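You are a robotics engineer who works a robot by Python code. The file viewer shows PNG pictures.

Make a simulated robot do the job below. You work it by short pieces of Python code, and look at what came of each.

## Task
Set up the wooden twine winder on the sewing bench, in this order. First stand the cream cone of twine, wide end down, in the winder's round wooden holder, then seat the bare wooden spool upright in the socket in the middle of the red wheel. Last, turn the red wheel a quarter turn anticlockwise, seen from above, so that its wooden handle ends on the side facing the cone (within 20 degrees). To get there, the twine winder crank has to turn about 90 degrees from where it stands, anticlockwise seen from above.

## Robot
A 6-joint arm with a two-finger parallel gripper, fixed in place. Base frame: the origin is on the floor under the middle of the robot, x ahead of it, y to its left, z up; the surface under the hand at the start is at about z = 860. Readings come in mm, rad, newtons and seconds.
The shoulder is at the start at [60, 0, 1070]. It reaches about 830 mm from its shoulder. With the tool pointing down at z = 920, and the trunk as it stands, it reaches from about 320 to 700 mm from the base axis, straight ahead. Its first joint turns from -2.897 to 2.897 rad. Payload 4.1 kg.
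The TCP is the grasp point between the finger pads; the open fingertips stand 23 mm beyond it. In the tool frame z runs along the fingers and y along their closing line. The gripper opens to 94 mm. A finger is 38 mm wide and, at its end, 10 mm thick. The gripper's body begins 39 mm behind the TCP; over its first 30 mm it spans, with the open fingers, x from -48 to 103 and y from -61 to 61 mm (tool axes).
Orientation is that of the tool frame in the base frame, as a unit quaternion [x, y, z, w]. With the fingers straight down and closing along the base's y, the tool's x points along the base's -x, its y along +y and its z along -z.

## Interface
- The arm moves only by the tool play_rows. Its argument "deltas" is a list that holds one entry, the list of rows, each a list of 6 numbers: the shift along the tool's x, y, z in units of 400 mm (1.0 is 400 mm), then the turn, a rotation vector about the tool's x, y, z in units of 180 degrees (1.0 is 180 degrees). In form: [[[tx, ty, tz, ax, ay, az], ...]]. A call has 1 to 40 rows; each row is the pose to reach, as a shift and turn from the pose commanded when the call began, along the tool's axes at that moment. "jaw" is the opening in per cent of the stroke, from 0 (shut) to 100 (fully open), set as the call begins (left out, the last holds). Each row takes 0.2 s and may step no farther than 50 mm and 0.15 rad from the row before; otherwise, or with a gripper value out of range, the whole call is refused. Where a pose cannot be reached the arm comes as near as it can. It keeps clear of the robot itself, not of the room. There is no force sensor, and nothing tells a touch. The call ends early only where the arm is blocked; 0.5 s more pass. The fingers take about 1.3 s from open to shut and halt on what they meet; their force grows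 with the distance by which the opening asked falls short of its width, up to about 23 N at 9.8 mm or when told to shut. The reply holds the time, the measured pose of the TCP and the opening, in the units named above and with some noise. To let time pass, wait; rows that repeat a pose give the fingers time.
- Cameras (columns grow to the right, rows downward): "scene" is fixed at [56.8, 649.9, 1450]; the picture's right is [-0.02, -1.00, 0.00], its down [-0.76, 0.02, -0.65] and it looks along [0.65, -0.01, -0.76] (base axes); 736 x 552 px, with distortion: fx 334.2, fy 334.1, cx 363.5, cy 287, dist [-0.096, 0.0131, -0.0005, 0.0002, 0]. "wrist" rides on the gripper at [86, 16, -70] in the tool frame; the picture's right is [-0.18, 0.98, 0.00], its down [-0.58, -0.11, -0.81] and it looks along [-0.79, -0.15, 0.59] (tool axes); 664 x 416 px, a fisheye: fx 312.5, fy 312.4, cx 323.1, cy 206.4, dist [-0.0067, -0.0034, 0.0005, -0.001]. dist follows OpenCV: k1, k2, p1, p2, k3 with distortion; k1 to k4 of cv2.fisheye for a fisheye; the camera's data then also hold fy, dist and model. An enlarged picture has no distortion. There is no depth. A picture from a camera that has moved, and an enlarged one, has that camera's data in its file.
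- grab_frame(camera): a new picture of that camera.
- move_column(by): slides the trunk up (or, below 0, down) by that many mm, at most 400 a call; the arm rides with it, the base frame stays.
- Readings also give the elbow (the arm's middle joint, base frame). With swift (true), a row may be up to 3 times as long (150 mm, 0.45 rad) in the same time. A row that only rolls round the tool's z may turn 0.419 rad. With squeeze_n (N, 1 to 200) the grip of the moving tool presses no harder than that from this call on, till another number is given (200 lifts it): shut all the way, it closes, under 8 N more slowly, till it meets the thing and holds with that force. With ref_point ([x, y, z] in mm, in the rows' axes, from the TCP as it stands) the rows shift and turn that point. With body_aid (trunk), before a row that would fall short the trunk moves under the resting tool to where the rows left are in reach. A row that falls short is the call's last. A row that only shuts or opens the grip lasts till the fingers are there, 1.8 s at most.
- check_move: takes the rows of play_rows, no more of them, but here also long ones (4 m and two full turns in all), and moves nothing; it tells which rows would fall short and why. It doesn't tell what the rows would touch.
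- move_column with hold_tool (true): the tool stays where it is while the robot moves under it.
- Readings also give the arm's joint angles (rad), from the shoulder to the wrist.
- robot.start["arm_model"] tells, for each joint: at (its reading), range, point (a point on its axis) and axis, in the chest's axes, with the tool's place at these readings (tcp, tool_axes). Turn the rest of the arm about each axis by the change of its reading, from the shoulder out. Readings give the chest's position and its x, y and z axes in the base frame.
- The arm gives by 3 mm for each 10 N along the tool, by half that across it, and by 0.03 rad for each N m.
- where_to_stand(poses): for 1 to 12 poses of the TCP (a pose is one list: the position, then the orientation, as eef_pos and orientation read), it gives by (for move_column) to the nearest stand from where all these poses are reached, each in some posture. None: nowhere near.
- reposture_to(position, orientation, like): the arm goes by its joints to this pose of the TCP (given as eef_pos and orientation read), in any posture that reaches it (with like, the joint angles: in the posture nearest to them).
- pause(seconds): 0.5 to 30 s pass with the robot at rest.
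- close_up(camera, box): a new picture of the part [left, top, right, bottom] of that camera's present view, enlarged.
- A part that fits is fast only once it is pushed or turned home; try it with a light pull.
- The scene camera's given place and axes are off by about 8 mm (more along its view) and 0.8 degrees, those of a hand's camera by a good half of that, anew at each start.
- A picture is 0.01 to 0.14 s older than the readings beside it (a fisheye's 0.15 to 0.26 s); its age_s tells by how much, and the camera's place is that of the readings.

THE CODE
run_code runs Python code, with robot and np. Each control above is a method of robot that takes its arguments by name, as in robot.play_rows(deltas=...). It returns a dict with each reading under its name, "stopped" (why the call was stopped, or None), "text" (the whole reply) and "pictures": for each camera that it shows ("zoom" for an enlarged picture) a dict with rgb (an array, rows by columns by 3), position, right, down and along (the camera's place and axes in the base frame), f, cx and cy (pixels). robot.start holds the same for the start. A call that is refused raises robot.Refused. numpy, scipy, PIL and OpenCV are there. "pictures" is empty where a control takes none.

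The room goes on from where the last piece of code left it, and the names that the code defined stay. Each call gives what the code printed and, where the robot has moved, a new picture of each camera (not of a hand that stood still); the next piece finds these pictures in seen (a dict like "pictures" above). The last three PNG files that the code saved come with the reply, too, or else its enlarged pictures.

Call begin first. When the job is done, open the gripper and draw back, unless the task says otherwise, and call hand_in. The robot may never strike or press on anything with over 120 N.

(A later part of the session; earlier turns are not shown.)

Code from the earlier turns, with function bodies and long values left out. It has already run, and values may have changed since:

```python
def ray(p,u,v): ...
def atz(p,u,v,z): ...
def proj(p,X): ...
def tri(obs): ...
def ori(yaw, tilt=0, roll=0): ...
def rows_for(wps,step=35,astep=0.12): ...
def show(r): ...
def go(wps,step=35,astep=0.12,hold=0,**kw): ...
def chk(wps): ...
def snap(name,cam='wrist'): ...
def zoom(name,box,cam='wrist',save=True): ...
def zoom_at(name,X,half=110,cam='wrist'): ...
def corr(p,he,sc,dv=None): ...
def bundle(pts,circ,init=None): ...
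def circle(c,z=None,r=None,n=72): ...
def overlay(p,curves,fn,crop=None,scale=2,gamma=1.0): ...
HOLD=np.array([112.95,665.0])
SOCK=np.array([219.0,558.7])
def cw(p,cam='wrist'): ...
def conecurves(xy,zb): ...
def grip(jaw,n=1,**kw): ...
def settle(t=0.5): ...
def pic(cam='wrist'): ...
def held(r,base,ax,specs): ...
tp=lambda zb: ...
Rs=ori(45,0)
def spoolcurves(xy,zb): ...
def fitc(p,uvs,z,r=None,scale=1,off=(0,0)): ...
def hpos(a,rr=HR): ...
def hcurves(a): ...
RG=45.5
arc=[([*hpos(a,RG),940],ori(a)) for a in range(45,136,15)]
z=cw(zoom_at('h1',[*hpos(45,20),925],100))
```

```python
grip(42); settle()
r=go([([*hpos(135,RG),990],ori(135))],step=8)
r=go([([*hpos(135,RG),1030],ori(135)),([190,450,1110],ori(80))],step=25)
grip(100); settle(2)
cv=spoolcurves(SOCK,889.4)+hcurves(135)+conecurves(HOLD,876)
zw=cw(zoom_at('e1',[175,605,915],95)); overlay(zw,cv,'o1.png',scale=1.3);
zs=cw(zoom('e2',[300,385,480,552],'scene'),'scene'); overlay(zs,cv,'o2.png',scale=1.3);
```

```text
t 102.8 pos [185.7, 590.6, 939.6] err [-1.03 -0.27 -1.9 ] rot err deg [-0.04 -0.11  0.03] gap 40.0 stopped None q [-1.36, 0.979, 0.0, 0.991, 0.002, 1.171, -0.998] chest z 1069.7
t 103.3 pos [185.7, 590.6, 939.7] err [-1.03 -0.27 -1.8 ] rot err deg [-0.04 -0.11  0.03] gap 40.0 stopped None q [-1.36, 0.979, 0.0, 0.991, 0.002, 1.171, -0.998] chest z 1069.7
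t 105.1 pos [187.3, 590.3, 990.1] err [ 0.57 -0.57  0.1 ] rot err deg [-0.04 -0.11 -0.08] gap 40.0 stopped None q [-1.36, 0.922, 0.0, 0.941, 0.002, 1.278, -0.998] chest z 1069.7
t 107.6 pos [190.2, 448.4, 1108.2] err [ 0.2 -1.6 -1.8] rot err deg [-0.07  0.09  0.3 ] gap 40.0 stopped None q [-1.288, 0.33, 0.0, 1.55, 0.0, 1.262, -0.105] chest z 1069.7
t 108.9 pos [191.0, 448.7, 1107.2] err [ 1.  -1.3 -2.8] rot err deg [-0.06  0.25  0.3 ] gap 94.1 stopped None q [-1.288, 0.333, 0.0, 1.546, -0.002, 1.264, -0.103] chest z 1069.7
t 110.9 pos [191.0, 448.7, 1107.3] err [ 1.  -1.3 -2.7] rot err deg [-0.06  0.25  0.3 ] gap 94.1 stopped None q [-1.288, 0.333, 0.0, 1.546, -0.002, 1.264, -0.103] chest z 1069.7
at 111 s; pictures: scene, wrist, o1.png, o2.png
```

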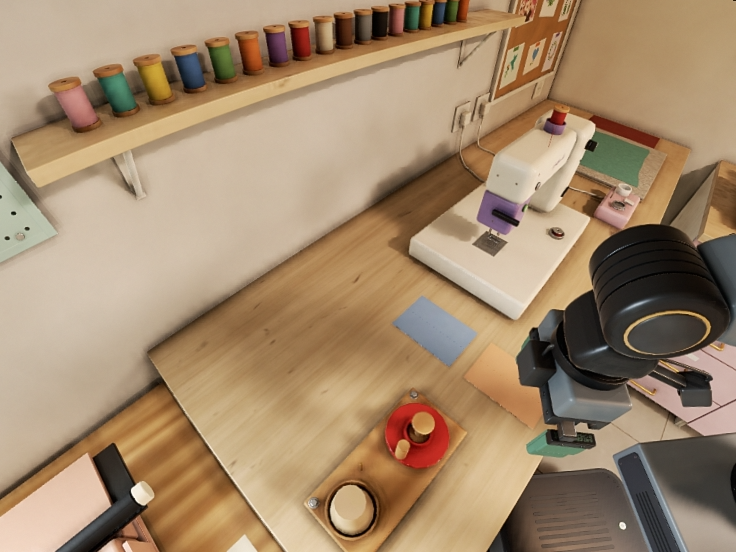

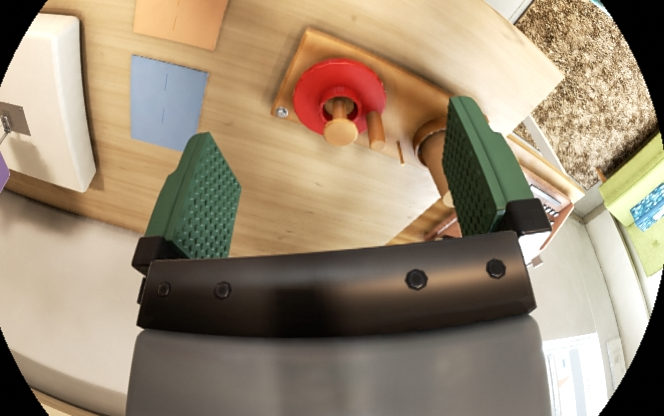

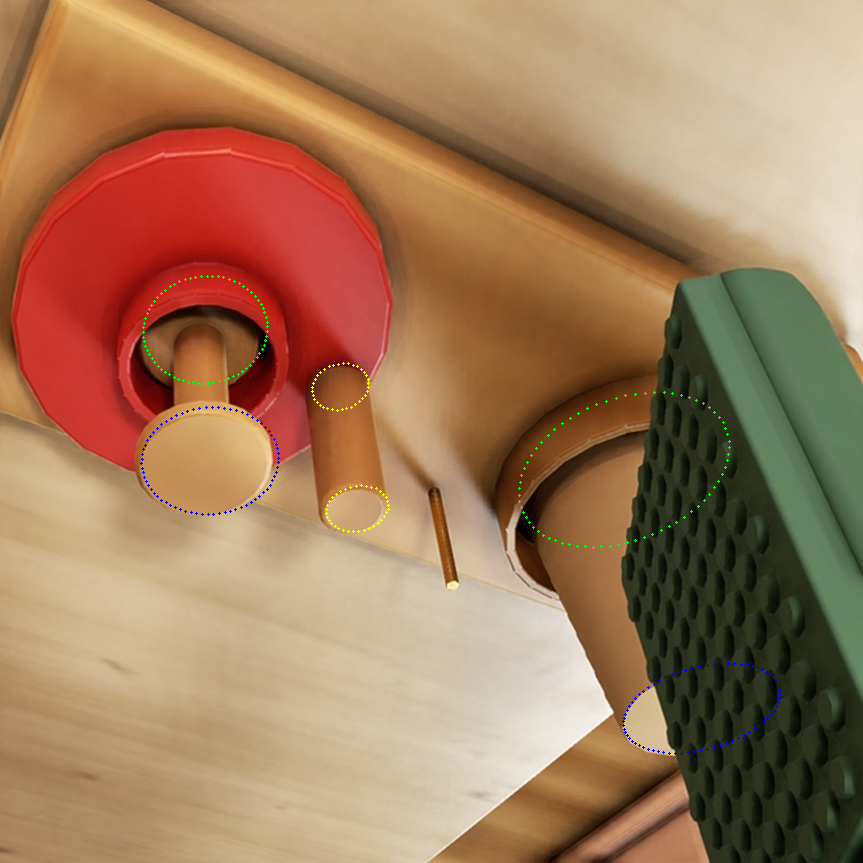

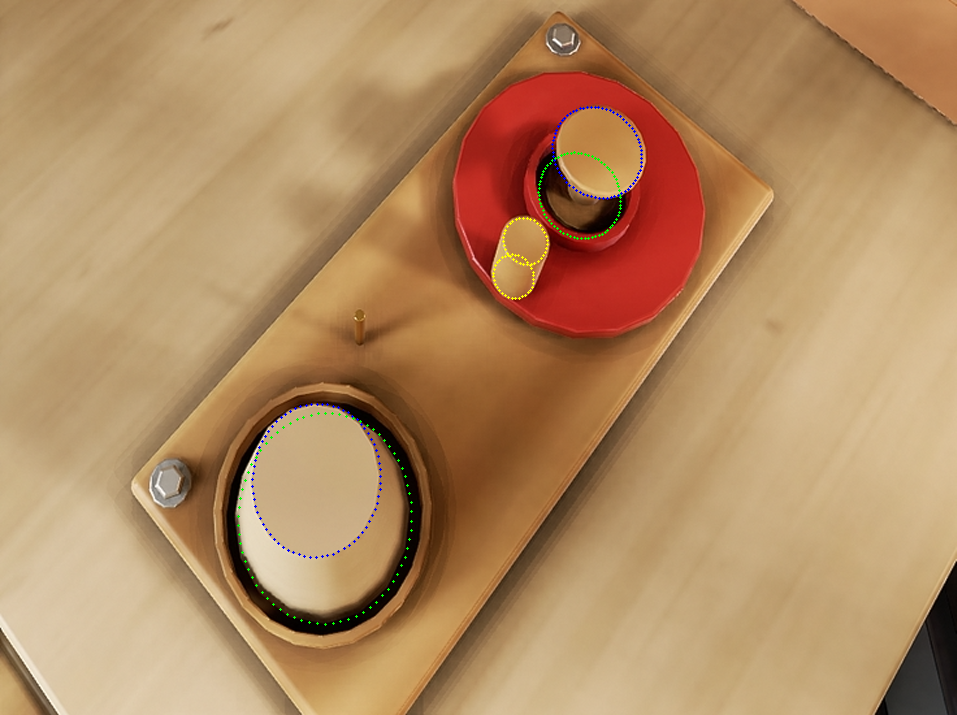

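Request:
hand_in()

```text
Handed in.
```

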